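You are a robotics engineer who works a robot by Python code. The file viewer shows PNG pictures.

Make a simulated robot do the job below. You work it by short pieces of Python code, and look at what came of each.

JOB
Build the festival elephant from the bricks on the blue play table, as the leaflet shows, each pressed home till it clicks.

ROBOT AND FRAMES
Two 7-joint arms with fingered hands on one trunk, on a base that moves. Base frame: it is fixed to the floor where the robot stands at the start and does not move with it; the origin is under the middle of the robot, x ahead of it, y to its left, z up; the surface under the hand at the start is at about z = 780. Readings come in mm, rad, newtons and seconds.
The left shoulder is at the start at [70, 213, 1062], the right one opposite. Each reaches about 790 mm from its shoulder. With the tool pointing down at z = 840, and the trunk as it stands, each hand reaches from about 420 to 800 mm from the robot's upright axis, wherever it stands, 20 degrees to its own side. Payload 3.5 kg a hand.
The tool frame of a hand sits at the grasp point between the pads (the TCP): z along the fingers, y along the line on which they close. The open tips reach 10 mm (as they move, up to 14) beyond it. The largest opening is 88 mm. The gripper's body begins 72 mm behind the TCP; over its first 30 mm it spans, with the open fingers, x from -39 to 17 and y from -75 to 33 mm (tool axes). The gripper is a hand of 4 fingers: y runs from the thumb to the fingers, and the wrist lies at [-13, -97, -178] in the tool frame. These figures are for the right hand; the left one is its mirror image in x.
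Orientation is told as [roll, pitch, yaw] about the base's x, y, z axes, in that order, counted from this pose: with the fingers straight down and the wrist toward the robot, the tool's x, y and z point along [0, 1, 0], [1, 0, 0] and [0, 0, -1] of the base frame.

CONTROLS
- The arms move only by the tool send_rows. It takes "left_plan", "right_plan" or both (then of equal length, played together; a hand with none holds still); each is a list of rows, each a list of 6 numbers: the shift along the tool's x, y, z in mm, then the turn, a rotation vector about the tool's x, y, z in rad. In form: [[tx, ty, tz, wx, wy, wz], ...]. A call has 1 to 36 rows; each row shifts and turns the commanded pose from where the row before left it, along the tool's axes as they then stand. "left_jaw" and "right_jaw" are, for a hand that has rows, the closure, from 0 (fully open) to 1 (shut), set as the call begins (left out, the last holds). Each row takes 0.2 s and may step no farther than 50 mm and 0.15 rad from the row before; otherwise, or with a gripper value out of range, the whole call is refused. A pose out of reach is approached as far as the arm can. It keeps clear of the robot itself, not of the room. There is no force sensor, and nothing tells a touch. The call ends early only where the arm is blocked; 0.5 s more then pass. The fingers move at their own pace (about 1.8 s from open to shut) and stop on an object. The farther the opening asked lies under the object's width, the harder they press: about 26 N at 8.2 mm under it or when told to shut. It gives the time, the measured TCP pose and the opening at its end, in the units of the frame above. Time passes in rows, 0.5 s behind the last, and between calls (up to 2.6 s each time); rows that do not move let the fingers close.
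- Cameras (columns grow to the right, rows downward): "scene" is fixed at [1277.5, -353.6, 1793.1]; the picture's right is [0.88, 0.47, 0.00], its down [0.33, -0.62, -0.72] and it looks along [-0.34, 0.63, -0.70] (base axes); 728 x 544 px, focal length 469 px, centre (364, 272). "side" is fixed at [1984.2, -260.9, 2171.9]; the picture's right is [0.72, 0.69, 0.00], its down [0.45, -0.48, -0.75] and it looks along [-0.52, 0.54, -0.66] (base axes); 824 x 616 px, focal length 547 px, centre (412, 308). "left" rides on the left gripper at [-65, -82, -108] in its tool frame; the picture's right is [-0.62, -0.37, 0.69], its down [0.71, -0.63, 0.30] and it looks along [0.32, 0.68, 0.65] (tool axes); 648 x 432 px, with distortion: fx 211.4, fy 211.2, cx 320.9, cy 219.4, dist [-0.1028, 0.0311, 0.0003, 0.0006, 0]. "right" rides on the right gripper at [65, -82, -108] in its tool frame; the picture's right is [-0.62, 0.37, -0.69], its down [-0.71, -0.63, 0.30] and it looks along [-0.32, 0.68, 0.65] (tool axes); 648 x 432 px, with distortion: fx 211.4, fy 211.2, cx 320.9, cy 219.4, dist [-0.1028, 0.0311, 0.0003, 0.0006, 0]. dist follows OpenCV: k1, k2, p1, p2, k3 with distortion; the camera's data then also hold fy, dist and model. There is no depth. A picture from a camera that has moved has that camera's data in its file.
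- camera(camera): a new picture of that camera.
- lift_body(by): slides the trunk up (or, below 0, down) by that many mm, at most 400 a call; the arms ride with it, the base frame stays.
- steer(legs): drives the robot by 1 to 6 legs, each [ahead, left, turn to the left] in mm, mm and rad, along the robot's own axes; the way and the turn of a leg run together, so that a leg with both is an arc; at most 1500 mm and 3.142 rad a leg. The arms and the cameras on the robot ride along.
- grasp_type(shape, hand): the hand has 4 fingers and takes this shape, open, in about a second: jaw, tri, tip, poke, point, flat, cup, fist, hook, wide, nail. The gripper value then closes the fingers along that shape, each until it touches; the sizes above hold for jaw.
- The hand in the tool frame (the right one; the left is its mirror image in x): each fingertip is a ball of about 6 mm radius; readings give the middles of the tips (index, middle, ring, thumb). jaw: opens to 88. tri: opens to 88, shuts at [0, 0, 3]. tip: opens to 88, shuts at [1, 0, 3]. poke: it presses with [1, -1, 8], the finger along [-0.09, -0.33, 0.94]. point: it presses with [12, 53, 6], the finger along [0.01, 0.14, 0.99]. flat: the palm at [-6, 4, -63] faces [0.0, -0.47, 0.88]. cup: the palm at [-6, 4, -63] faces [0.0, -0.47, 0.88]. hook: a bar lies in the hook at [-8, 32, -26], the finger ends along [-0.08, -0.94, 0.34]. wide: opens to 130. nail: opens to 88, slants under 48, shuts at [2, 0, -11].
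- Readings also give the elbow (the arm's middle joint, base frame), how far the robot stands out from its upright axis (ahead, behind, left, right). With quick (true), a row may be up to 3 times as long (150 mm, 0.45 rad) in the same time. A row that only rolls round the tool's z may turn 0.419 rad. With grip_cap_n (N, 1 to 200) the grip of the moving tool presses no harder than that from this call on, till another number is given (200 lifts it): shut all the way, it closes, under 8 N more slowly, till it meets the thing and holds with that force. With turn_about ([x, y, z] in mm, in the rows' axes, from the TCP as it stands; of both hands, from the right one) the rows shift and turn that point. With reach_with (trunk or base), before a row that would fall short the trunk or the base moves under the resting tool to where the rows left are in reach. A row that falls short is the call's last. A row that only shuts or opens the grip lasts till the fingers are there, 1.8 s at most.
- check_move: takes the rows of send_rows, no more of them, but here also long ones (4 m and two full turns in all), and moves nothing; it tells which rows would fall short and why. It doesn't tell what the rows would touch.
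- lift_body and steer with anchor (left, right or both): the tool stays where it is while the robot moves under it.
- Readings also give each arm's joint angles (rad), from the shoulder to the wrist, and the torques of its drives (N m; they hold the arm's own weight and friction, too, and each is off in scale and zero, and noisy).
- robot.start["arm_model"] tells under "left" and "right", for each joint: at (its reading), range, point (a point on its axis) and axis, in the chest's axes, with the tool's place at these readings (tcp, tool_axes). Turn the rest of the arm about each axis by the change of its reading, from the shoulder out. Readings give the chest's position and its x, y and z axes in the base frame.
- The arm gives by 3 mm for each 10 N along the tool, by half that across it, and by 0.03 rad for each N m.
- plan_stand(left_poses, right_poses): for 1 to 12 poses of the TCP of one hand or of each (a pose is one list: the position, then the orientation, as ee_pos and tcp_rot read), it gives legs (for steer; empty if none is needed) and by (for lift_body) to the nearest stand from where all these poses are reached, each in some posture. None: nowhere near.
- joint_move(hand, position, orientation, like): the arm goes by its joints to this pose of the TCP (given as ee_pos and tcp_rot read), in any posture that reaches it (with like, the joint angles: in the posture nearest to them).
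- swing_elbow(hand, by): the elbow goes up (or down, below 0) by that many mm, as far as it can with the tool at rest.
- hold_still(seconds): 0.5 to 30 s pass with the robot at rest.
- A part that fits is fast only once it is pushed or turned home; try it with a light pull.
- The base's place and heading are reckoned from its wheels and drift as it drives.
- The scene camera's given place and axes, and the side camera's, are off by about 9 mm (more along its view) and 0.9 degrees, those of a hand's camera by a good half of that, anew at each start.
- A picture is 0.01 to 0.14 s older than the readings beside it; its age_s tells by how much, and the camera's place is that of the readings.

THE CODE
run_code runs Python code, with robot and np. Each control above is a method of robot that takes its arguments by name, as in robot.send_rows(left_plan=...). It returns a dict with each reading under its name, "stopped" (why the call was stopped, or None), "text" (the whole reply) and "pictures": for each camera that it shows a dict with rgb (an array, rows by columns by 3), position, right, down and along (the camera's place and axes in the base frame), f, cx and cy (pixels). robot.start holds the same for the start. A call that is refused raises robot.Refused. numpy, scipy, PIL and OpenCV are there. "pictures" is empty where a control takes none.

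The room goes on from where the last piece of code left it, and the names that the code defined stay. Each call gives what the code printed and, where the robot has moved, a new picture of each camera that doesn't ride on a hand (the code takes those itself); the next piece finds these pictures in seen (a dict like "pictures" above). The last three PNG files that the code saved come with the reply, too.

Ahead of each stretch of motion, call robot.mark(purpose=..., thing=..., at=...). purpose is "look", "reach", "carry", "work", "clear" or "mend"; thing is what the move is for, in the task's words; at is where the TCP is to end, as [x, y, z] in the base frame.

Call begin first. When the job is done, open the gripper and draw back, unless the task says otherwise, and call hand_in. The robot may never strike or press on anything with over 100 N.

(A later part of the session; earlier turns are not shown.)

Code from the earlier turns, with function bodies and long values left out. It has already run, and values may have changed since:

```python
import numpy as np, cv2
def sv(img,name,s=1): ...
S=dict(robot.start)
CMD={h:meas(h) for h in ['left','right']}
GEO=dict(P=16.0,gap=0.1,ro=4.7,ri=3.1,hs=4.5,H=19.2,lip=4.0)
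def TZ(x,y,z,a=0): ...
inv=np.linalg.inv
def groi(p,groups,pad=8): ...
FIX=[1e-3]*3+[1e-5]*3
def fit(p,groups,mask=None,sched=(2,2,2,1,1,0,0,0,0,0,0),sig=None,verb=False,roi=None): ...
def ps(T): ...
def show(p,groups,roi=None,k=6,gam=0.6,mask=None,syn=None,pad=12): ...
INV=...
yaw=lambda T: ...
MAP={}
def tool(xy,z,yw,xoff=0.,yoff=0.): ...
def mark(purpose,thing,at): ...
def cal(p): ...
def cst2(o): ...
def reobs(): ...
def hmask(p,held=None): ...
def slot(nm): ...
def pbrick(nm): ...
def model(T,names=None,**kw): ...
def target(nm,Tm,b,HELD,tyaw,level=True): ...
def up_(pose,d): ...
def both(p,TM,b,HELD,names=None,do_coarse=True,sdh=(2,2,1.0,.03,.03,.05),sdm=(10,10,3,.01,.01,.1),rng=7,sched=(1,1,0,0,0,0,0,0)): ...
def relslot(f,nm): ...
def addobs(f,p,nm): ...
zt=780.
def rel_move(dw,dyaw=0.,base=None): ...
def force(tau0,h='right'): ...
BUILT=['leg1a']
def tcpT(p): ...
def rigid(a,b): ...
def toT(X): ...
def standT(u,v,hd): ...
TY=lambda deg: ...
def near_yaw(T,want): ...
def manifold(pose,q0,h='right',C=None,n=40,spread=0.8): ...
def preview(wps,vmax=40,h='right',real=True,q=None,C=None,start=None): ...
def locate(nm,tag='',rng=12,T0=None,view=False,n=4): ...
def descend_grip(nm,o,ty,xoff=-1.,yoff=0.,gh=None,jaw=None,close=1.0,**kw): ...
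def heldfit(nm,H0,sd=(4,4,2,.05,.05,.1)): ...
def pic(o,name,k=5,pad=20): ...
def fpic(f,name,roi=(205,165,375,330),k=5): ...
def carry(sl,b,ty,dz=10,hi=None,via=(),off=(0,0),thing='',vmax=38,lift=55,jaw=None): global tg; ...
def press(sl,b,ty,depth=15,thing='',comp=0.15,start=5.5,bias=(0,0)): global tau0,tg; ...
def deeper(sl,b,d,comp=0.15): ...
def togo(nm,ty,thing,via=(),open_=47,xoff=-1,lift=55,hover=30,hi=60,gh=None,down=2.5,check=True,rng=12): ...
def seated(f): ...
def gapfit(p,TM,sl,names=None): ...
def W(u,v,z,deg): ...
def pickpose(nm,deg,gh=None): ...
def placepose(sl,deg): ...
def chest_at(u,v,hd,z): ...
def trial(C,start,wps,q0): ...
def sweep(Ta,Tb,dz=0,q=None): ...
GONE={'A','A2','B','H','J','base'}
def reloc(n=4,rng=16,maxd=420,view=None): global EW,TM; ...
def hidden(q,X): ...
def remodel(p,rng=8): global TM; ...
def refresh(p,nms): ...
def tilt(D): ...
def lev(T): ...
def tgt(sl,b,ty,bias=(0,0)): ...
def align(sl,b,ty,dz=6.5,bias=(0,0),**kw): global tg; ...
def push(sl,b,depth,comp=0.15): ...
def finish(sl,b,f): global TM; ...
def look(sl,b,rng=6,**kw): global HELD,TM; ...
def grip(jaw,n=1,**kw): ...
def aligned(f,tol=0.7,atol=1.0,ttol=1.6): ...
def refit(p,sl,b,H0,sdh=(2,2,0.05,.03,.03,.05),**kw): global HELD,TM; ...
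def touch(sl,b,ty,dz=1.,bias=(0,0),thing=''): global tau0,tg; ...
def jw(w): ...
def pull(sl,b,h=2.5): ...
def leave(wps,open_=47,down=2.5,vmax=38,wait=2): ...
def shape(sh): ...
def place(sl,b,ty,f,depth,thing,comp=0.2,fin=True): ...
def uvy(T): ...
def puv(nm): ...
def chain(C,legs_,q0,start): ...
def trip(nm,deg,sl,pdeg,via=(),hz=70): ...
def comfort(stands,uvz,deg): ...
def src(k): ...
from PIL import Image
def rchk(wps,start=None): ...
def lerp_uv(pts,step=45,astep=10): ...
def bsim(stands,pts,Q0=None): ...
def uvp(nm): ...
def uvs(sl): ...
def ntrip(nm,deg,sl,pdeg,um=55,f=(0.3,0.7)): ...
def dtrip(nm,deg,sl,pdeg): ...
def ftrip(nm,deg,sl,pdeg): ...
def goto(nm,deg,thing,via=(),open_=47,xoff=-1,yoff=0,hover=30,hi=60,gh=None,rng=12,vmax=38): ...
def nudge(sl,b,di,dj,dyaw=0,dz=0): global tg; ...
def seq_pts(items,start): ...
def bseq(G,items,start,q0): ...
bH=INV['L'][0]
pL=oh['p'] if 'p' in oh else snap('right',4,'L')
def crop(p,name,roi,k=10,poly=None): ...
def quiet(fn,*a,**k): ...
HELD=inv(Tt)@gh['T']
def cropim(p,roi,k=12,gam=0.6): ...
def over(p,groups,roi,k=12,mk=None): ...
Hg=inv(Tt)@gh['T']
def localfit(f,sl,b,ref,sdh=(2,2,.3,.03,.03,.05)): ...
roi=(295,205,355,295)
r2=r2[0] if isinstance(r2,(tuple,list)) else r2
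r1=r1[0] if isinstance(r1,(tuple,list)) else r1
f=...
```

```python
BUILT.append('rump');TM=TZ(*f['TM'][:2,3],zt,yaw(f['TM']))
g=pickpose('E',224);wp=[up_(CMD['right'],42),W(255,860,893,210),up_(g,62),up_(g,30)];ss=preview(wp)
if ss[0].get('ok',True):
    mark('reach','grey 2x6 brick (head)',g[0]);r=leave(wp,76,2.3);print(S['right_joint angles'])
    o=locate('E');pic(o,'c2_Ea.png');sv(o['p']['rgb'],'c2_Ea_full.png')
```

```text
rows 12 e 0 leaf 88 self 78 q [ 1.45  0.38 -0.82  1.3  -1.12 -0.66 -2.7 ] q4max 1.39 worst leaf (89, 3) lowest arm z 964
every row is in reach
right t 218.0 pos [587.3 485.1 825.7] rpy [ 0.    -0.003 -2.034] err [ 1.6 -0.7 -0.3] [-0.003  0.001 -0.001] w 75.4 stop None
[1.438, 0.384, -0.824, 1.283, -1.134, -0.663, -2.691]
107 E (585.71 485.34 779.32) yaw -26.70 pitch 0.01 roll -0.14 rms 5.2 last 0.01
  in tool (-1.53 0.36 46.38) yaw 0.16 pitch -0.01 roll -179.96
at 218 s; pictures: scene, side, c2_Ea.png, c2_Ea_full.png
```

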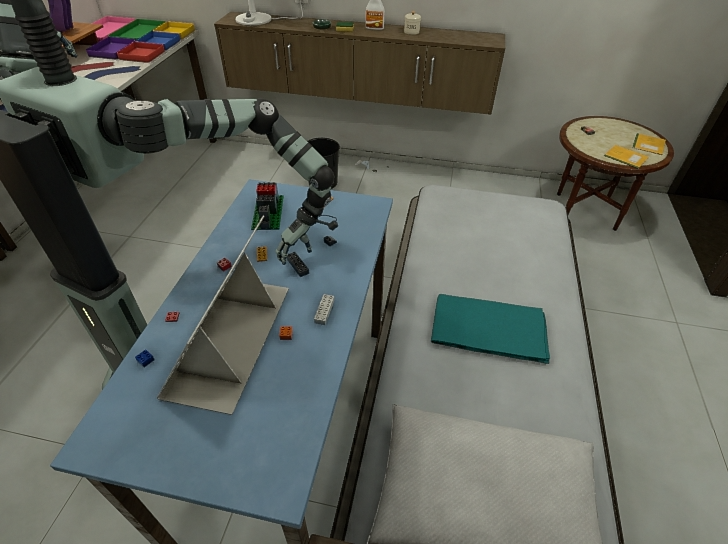

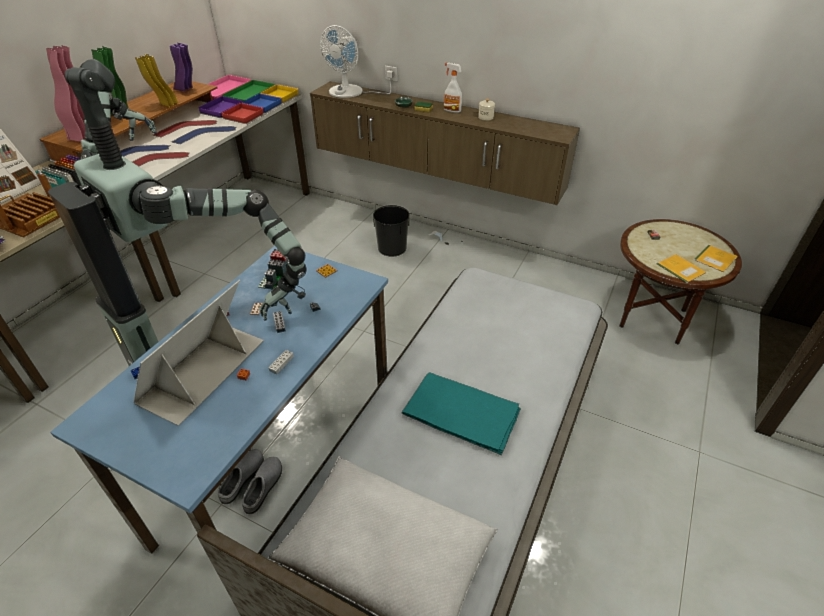

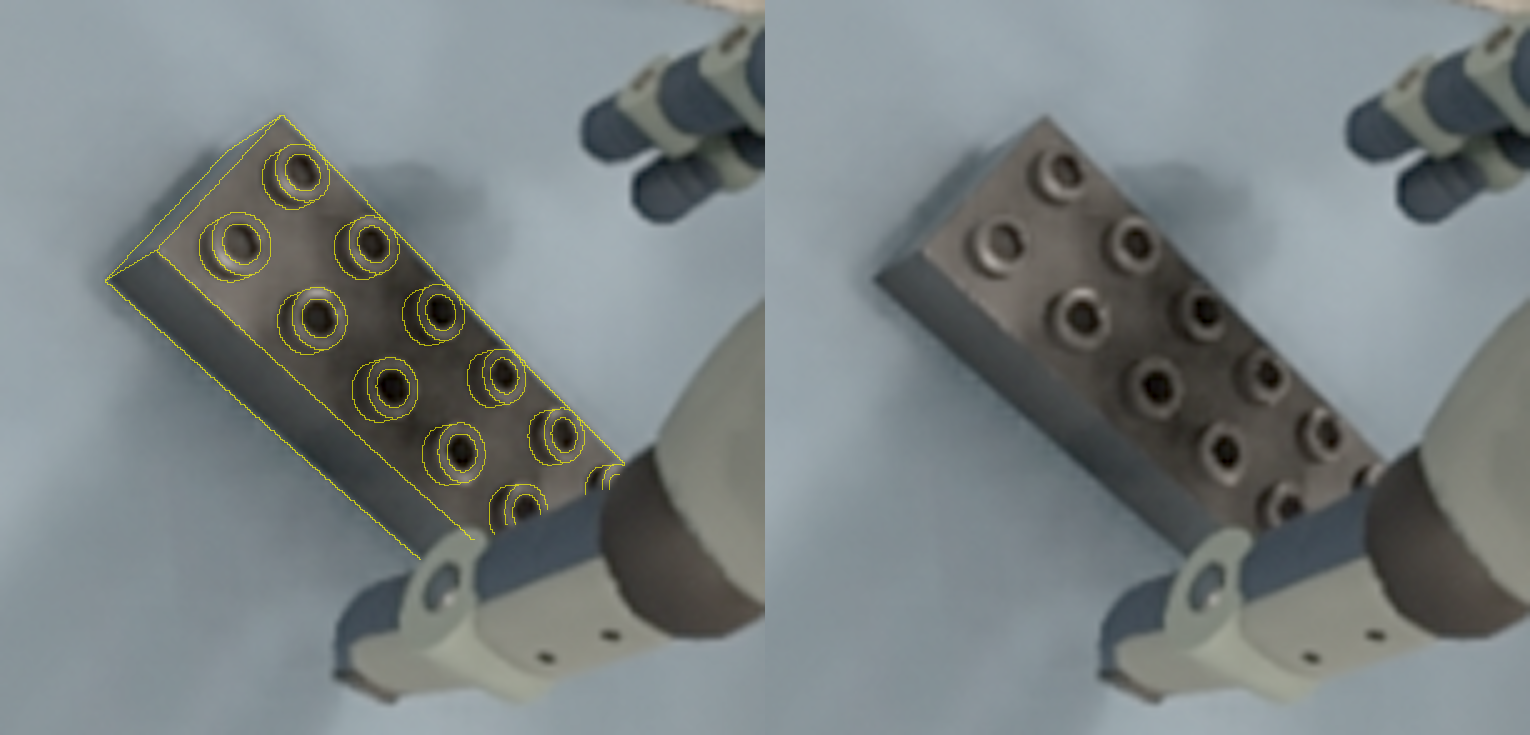

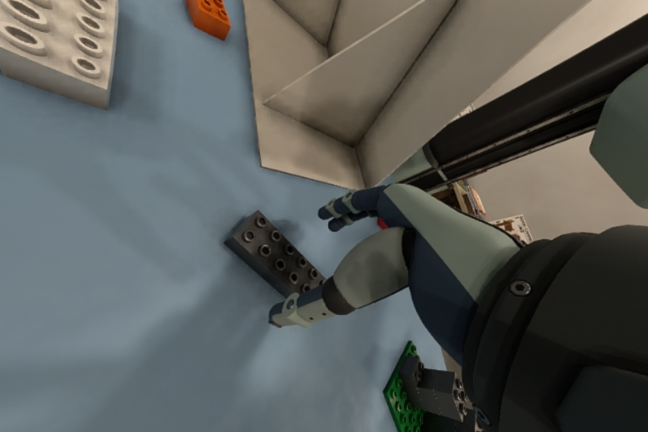

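```python
HELD,oh=descend_grip('E',o,TY(224),xoff=-0.5,yoff=0,gh=16,jaw=jw(47),close=1.0,n=2)
bH=INV['E'][0];GONE.add('E');pic(oh,'c2_Eb.png')
if oh['rms']<7 and abs(HELD[2,3]-16)<2.5:
    f=carry('head',bH,TY(196),dz=12,lift=55,hi=42,via=[W(245,830,895,208)],off=(5,0),thing='grey 2x6 brick (head)')
    if f: fpic(f,'c2_Ec.png')
```

```text
right t 219.2 pos [586.9 484.6 795.9] rpy [ 1.000e-03 -3.000e-03 -2.034e+00] err [ 0.7 -0.5  0.6] [-0.003  0.     0.003] w 46.0 stop None
108 E (585.86 484.86 779.28) yaw -26.72 pitch -0.03 roll -0.24 rms 4.8 last 0.02
  in tool (-1.07 0.18 16.62) yaw 0.18 pitch -0.03 roll 179.93
right t 220.7 pos [586.9 484.9 796. ] rpy [ 0.000e+00 -1.000e-03 -2.034e+00] err [ 0.7 -0.2  0.7] [-0.001  0.     0.003] w 25.7 stop None
[[6.7, 16.9, 2.6], [-8.5, 17.7, 2.8], [-21.4, -5.4, -49.1], [0.3, -20.6, 1.7]]
held (-1.35 1.14 16.51) yaw 0.24 pitch -0.10 roll 179.94 rms 4.6 [0.07 0.06 0.09]
Traceback (most recent call last):
  File "code120", line 3, in <module>
    if oh['rms']<7 and abs(HELD[2,3]-16)<2.5:
       ~~^^^^^^^
KeyError: 'rms'
at 221 s; pictures: scene, side, c2_Eb.png
```

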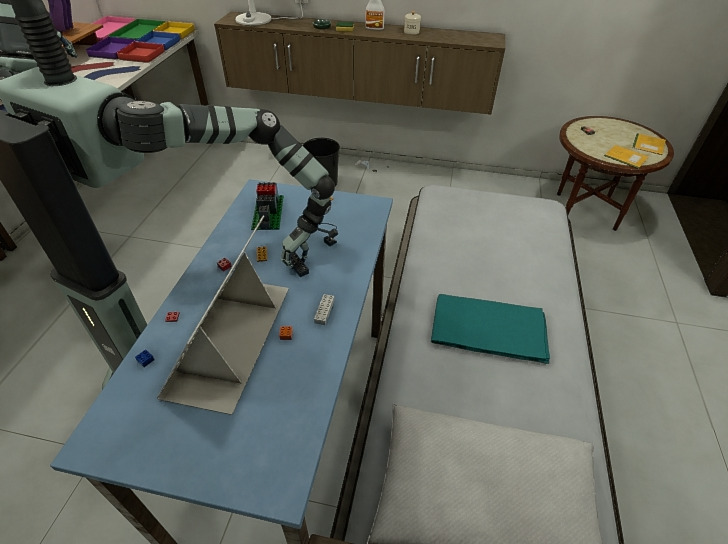

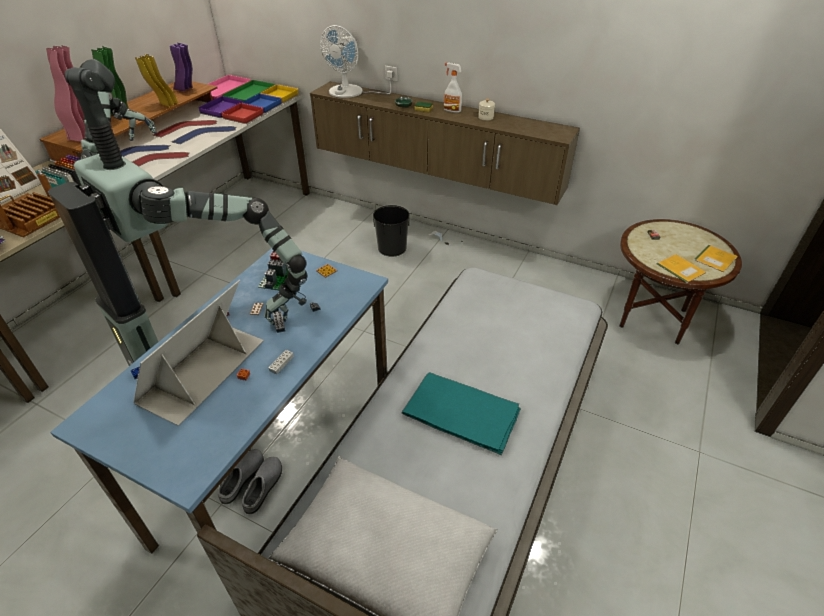

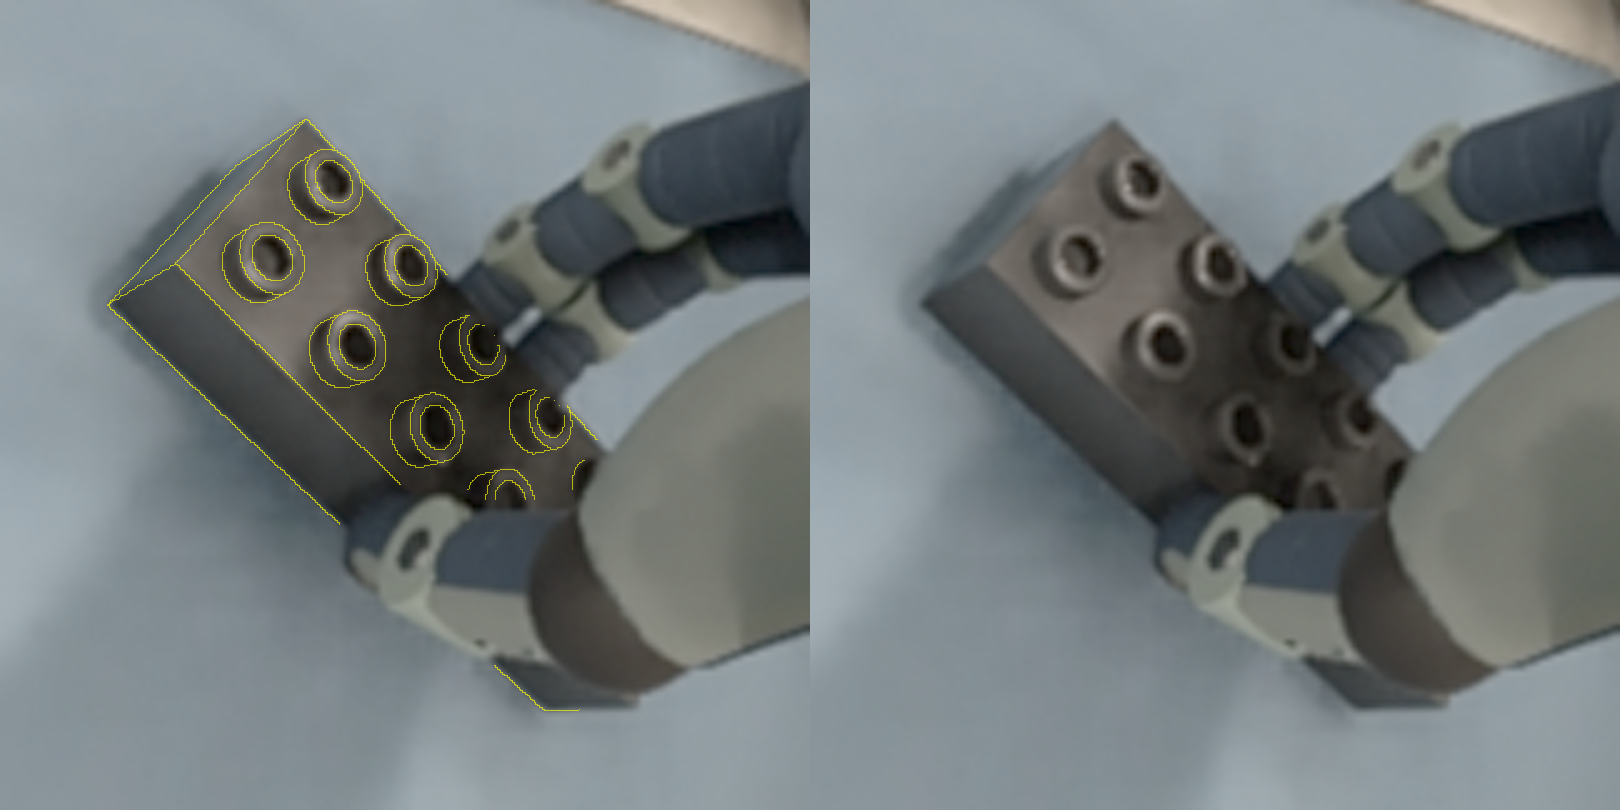

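```python
f=carry('head',bH,TY(196),dz=12,lift=55,hi=42,via=[W(245,830,895,208)],off=(6,0),thing='grey 2x6 brick (head)')
if f: fpic(f,'c2_Ec.png')
```

```text
rows 10 e 0 leaf 87 self 74 q [ 1.72  0.14 -0.4   1.38 -1.05 -0.61 -1.86] q4max 1.45 worst leaf (87, 6) lowest arm z 990
every row is in reach
right t 223.4 pos [354.5 624.4 873.3] rpy [-3.000e-03  2.000e-03 -2.549e+00] err [-0.6  0.2  1.6] [0.004 0.    0.006] w 23.0 stop None
[1.744, 0.147, -0.379, 1.408, -1.011, -0.623, -1.892]
model (333.28 652.28 782.85) yaw -56.25 pitch -0.07 roll -0.01 [0.03 0.02 0.03] rms 4.7 last 0.05
held (-0.33 0.91 16.63) yaw -0.68 pitch 0.22 roll -179.82 [0.09 0.04 0.09]
brick vs slot: di 3.08 dj 1.27 dz 10.60 yaw 0.88 tilt i 0.30 j 0.02
at 223 s; pictures: scene, side, c2_Ec.png
```

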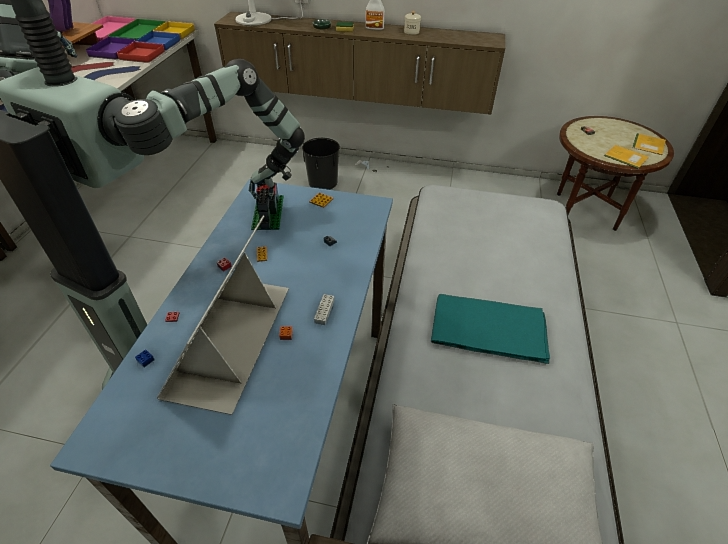

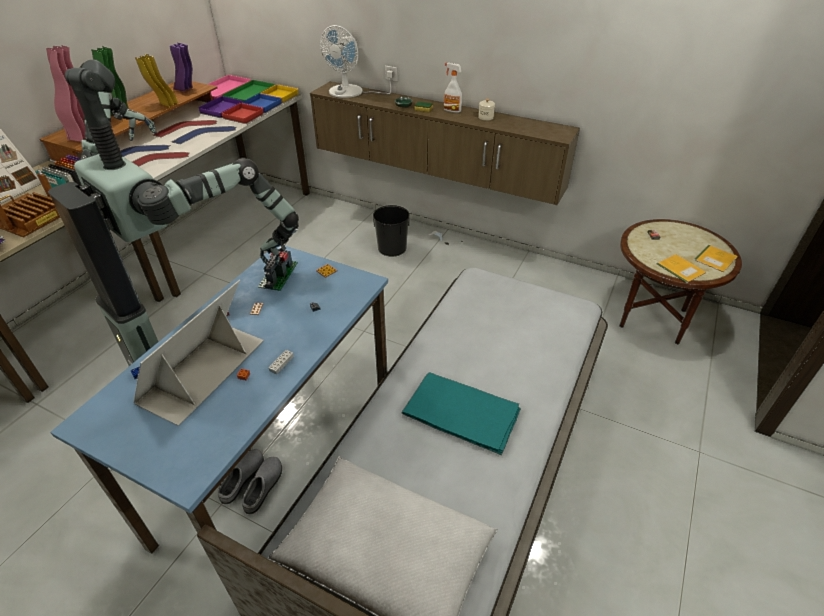

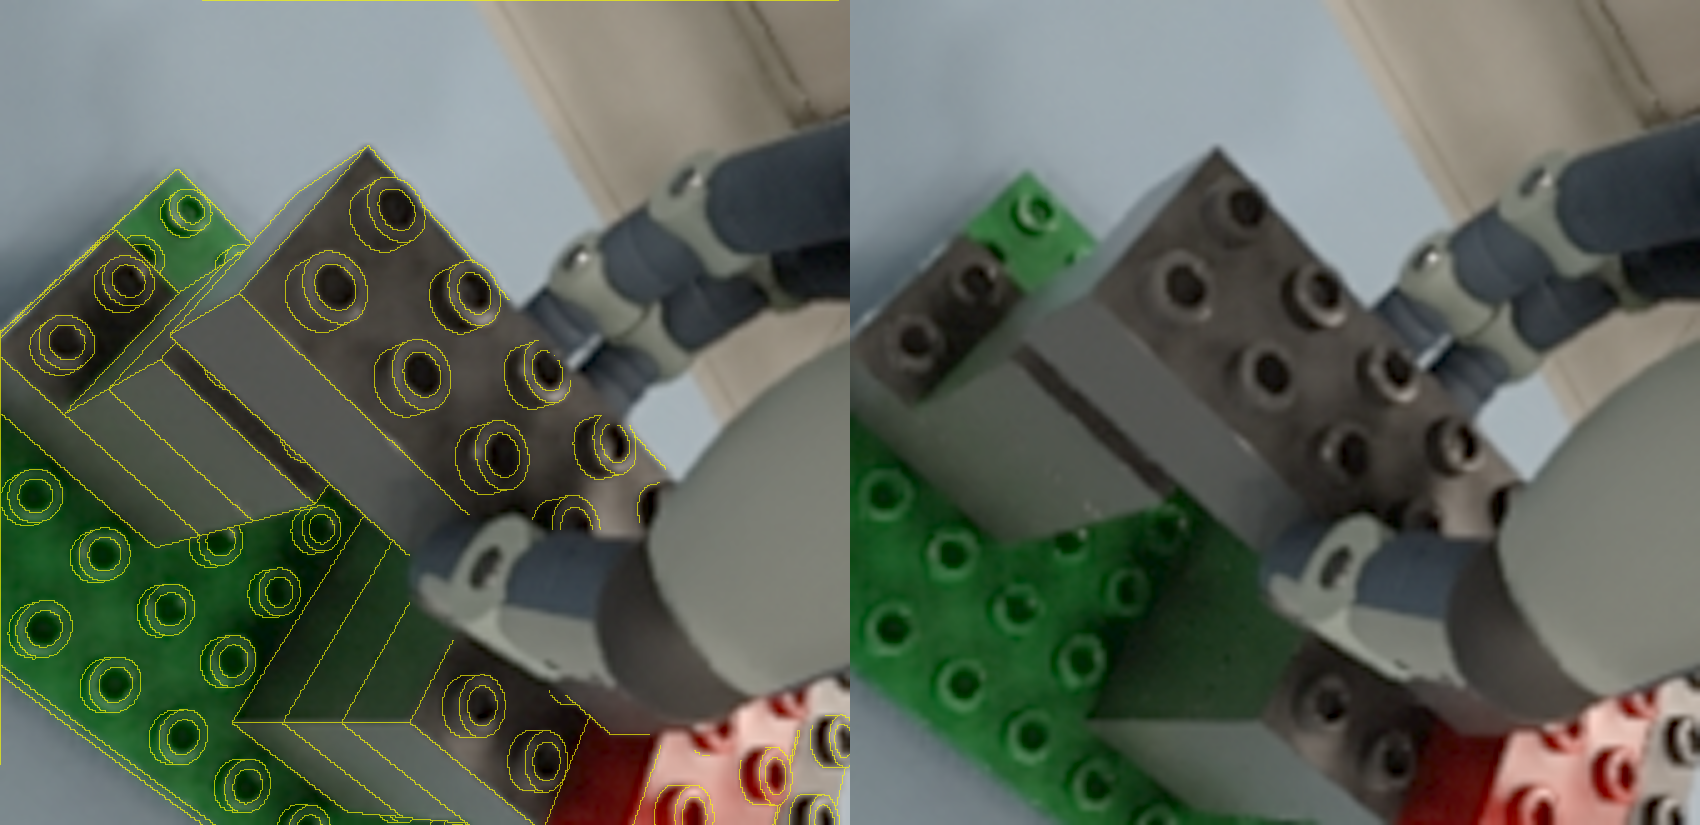

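```python
f=align('head',bH,TY(196),7,bias=(0.3,0),sdh=(1,1,0.15,.02,.02,.03))
if aligned(f,1.2,1.2):
    f=touch('head',bH,TY(196),dz=2.0,bias=(0.1,0),thing='grey 2x6 brick (head)')
    if aligned(f,0.7,0.8):
        f=push('head',bH,13.5,0.2);f=finish('head',bH,f)
fpic(f,'c2_Ed.png');print(BUILT)
```

```text
right t 224.0 pos [351.3 625.7 868.7] rpy [ 2.000e-03  2.000e-03 -2.569e+00] err [-0.6 -0.3 -1. ] [-0.001 -0.003 -0.005] w 23.0 stop None
model (332.70 652.64 781.84) yaw -56.32 pitch -0.21 roll 0.04 [0.03 0.02 0.03] rms 4.7 last 0.01
held (-0.35 0.97 16.70) yaw -0.66 pitch 0.23 roll -179.89 [0.08 0.04 0.07]
brick vs slot: di 1.07 dj -0.34 dz 6.85 yaw -0.21 tilt i 0.18 j -0.13
right t 224.9 pos [350.8 626.6 864.5] rpy [ 2.000e-03  2.000e-03 -2.569e+00] err [-0.3 -0.1  0.7] [-0.001 -0.003 -0.004] w 23.0 stop None
force in tool [-0.  -0.8  1. ]
model (333.01 652.58 782.00) yaw -56.34 pitch -0.22 roll 0.06 [0.03 0.02 0.03] rms 4.6 last 0.01
held (-0.30 0.98 16.49) yaw -0.82 pitch 0.08 roll -179.66 [0.07 0.04 0.06]
brick vs slot: di -0.14 dj -0.48 dz 2.71 yaw -0.03 tilt i 0.39 j 0.02
right t 225.8 pos [351.4 628.  858.6] rpy [-1.000e-03  0.000e+00 -2.562e+00] err [-2.3 -0.4 10.3] [0.001 0.001 0.003] w 23.4 stop None
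force in tool [  3.    1.4 -31.8]
model (333.58 653.89 781.55) yaw -56.39 pitch -0.20 roll 0.16 [0.03 0.02 0.02] rms 5.0 last 0.06
held (-0.16 0.92 14.42) yaw -0.13 pitch 0.01 roll -179.78 [0.12 0.05 0.11]
brick vs slot: di -0.13 dj -0.23 dz -0.66 yaw -0.27 tilt i 0.05 j 0.26
gap of head: -0.26 mm, tilt 0.24 -0.05
right t 227.0 pos [350.7 625.9 863.6] rpy [ 0.003 -0.003 -2.567] err [-0.4 -0.8 -0.7] [-0.004  0.001 -0.002] w 23.0 stop None
model (334.17 650.67 783.84) yaw -56.56 pitch -1.70 roll 0.41 [0.03 0.02 0.03] rms 5.1 last 0.01
held (-0.26 0.75 16.11) yaw -0.41 pitch 1.26 roll -179.36 [0.11 0.05 0.1 ]
brick vs slot: di -0.17 dj -0.21 dz -0.43 yaw -0.11 tilt i 0.05 j 0.27
plate lifted by 3.1
gap of head: -0.25 mm, tilt 0.36 -0.07
built 12
['leg1a', 'leg2a', 'trunk0', 'trunk1', 'leg1b', 'leg2b', 'bodyN', 'bodyF', 'trunk2', 'red24', 'rump', 'head']
at 227 s; pictures: scene, side, c2_Ed.png
```

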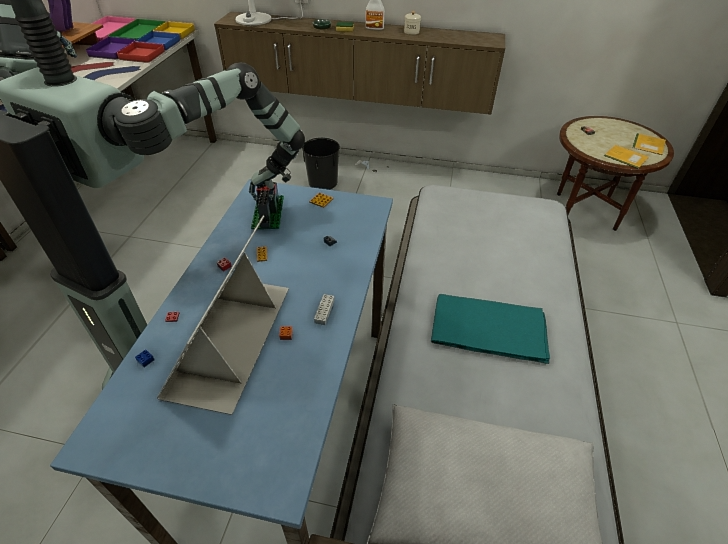

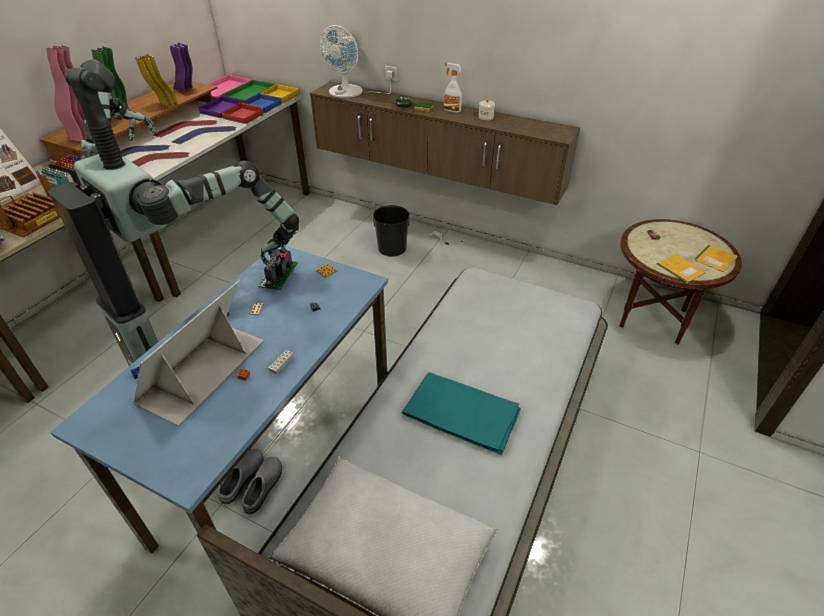

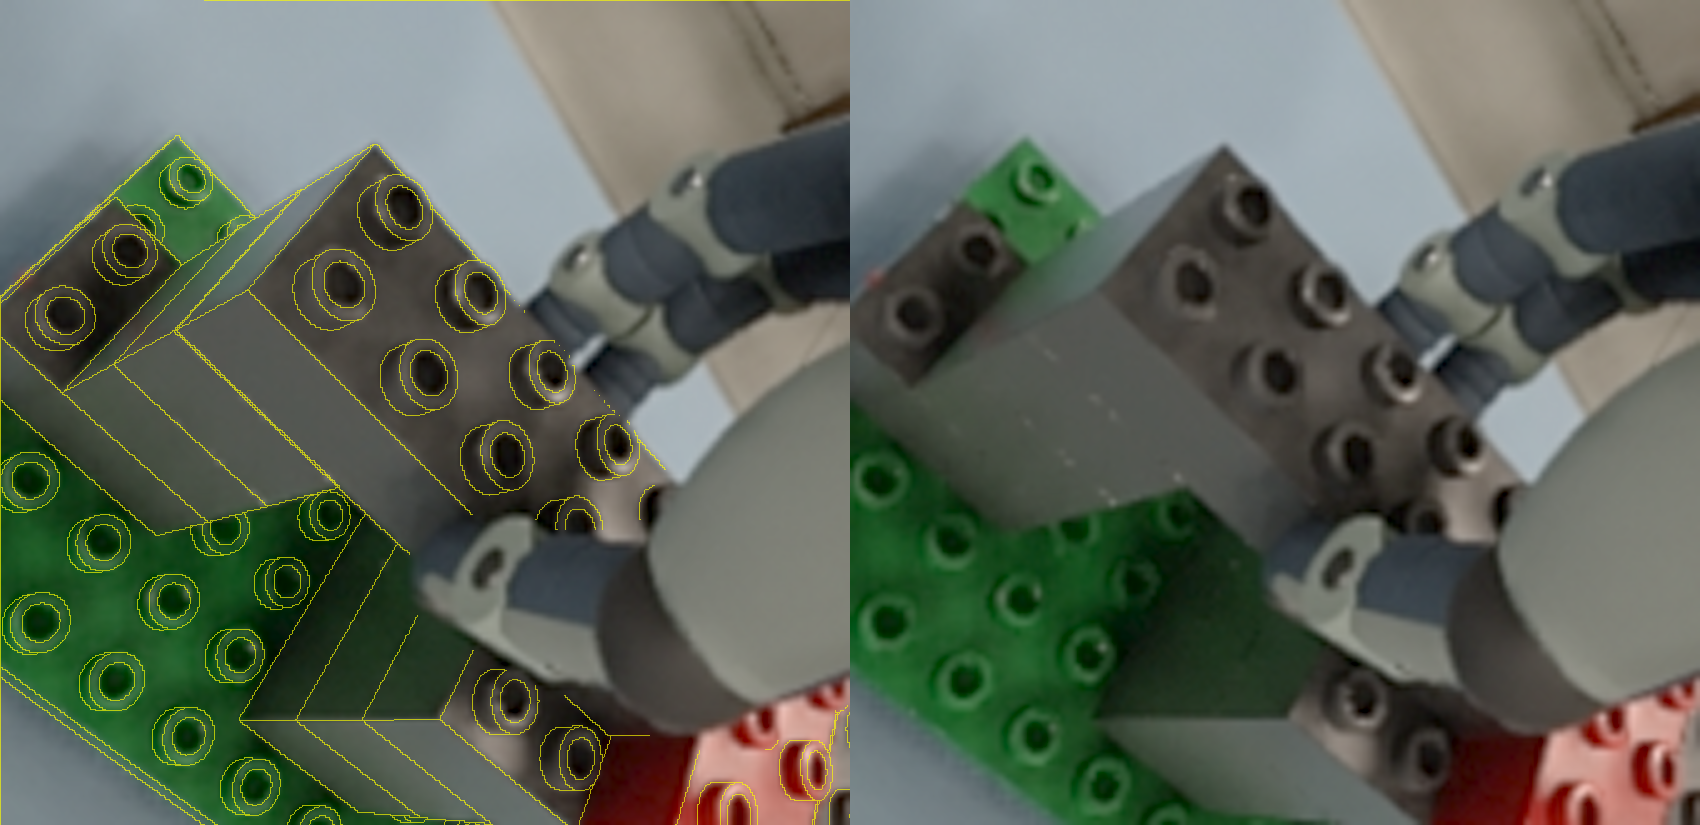

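```python
print(INV['K'][0]['slope'],np.degrees(yaw(MAP['K'])-TY(0)))
g=tool(MAP['K'][:2,3],zt+13,near_yaw(MAP['K'],TY(145)),-1);wp=[up_(CMD['right'],38),up_(g,75),up_(g,30)];ss=preview(wp)
if ss[0].get('ok',True):
    mark('reach','grey 2x2 slope brick',g[0]);r=leave(wp,47,3.0);print(S['right_joint angles'])
    o=locate('K');pic(o,'c2_Ka.png');sv(o['p']['rgb'],'c2_Ka_full.png')
```

```text
1 54.80459755307406
rows 10 e 0 leaf 88 self 75 q [ 1.21  0.96  0.33  0.64 -0.89 -0.95 -1.54] q4max 1.46 worst leaf (23, 17) lowest arm z 961
every row is in reach
right t 230.7 pos [606.8 632.6 822.5] rpy [ 5.000e-03 -2.000e-03  2.865e+00] err [-0.  -1.  -0.5] [-0.004  0.003  0.002] w 46.7 stop None
[1.194, 0.965, 0.368, 0.634, -0.867, -0.979, -1.56]
115 K (609.55 636.30 780.01) yaw 74.04 pitch -0.64 roll 0.20 rms 3.6 last 0.08
  in tool (-4.53 -1.72 42.47) yaw -179.89 pitch 0.93 roll -179.92
at 231 s; pictures: scene, side, c2_Ka.png, c2_Ka_full.png
```

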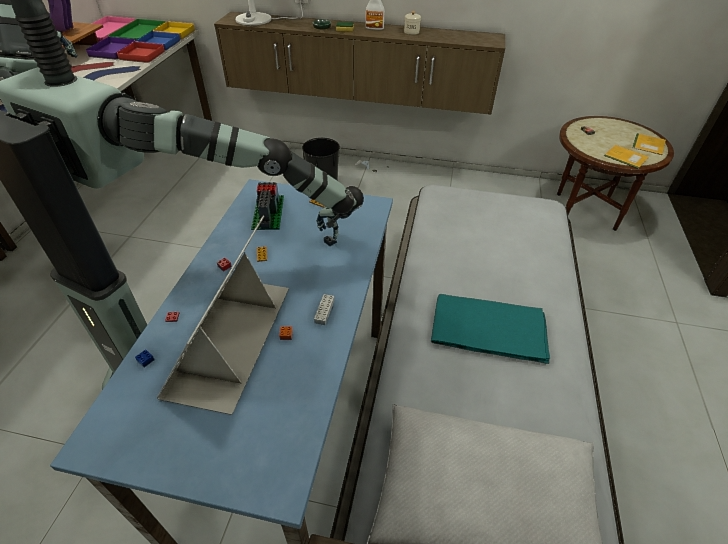

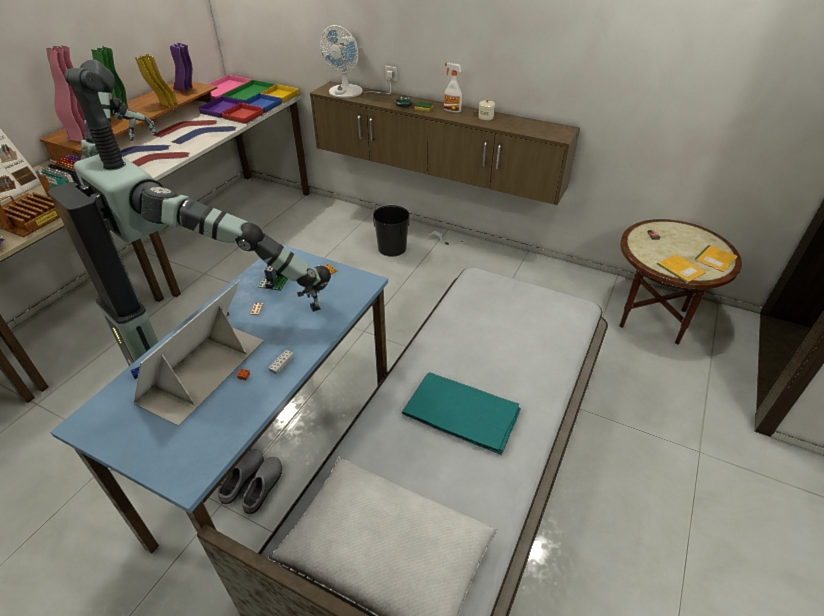

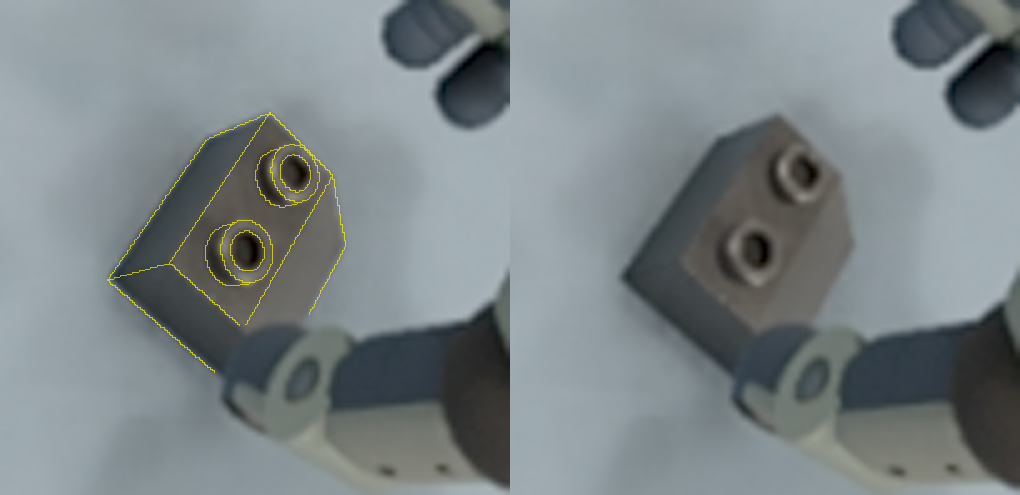

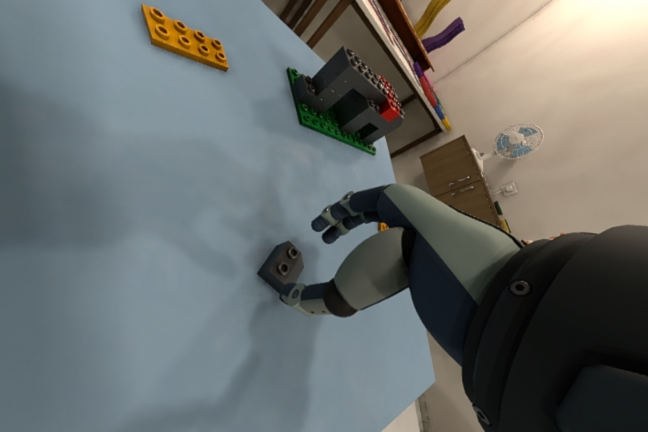

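```python
refresh(o['p'],['yel24']);oo=remodel(o['p'])
g=tool(o['T'][:2,3],zt+13,near_yaw(o['T'],TY(145)),-1);ss=preview([g])
if ss[0].get('ok',True):
    HELD,oh=descend_grip('K',o,TY(145),xoff=-1,yoff=0,gh=13,jaw=jw(47),close=1.0,n=2)
    bH=INV['K'][0];GONE.add('K');pic(oh,'c2_Kb.png')
    t_,Tb_=target('brow',TM,bH,HELD,TY(16));print(pbrick('brow')['slope'],(inv(TM)@Tb_)[:3,:3].round(2))
    ss=preview([up_(CMD['right'],55),W(265,880,915,75),up_(t_,40),up_(t_,12)])
```

```text
115 yel24 (459.02 472.33 779.66) yaw 131.57 pitch -0.11 roll -0.02 rms 6.0 last 0.01
model (336.15 653.78 779.65) yaw -56.55 pitch -0.03 roll 0.24 rms 6.7
rows 2 e 0 leaf 55 self 138 q [ 0.98  0.92  0.69  0.47 -0.68 -1.09 -1.72] q4max 0.57 worst leaf (23, 17) lowest arm z 931
every row is in reach
right t 231.9 pos [609.8 637.4 792. ] rpy [3.000e-03 1.000e-03 2.857e+00] err [ 0.5  2.1 -1. ] [-0.003 -0.    -0.006] w 46.6 stop None
116 K (610.43 637.97 779.92) yaw 74.04 pitch -0.63 roll 0.31 rms 3.5 last 0.04
  in tool (-0.76 -0.43 12.08) yaw 179.66 pitch 0.81 roll -179.64
right t 233.8 pos [610.  637.2 792.1] rpy [0.003 0.003 2.857] err [ 0.7  1.9 -0.9] [-0.004 -0.002 -0.006] w 22.3 stop None
[[7.8, 17.6, 3.2], [-6.7, 17.0, 1.8], [-20.9, -5.2, -50.5], [0.3, -21.1, 2.2]]
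held (0.06 -1.57 10.79) yaw 179.99 pitch 1.31 roll 179.94 rms 3.9 [0.15 0.13 0.22]
1 [[ 1. -0.  0.]
 [-0.  1.  0.]
 [ 0.  0.  1.]]
rows 21 e 0 leaf 74 self 41 q [ 1.89 -0.09  0.29  2.11  0.91  0.34  1.46] q4max 2.25 worst leaf (23, 17) lowest arm z 950
every row is in reach
at 234 s; pictures: scene, side, c2_Kb.png
```

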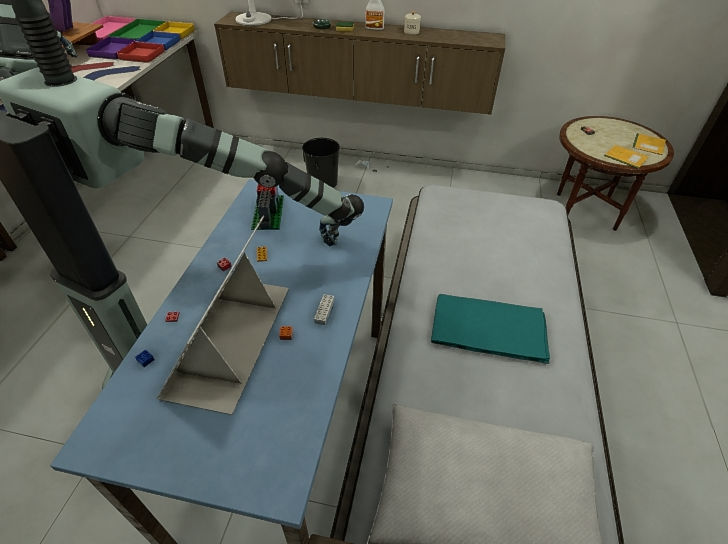

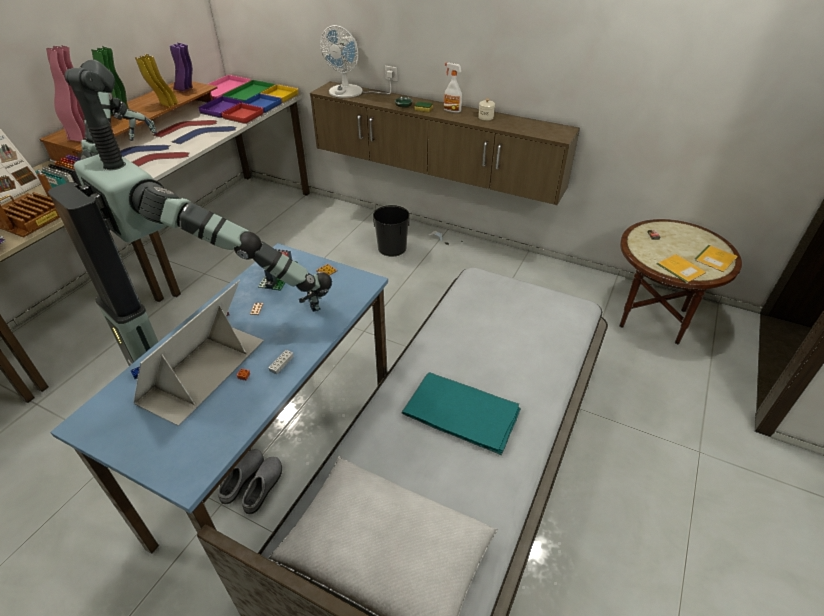

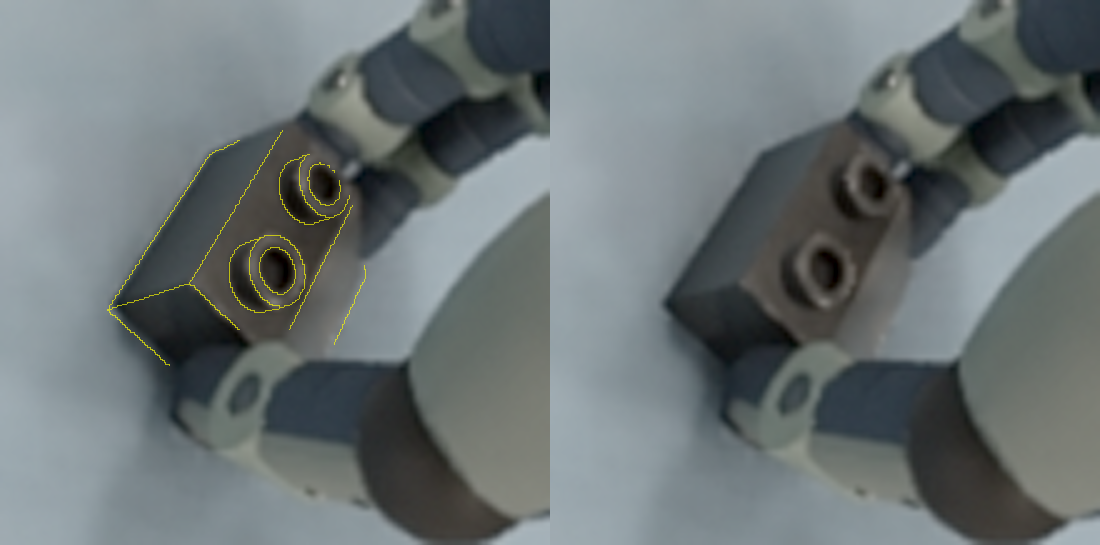

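```python
f=carry('brow',bH,TY(16),dz=12,lift=55,hi=40,via=[W(265,880,915,75)],thing='grey 2x2 slope brick')
if f: fpic(f,'c2_Kc.png')
```

```text
rows 21 e 0 leaf 73 self 41 q [ 1.89 -0.09  0.29  2.11  0.92  0.35  1.46] q4max 2.25 worst leaf (25, 17) lowest arm z 950
every row is in reach
right t 239.2 pos [373.2 600.5 886.2] rpy [ 0.002 -0.007  0.588] err [ 0.9 -1.4  1.3] [ 0.006 -0.005  0.004] w 21.6 stop None
[1.871, -0.059, 0.312, 2.124, 0.958, 0.379, 1.468]
model (337.85 651.89 781.42) yaw -56.81 pitch -0.16 roll -0.07 [0.01 0.02 0.02] rms 5.6 last 0.01
held (-0.30 0.05 12.71) yaw -179.29 pitch 1.28 roll -179.83 [0.31 0.07 0.26]
brick vs slot: di -0.31 dj 1.48 dz 9.75 yaw -0.22 tilt i 0.63 j -0.99
at 239 s; pictures: scene, side, c2_Kc.png
```

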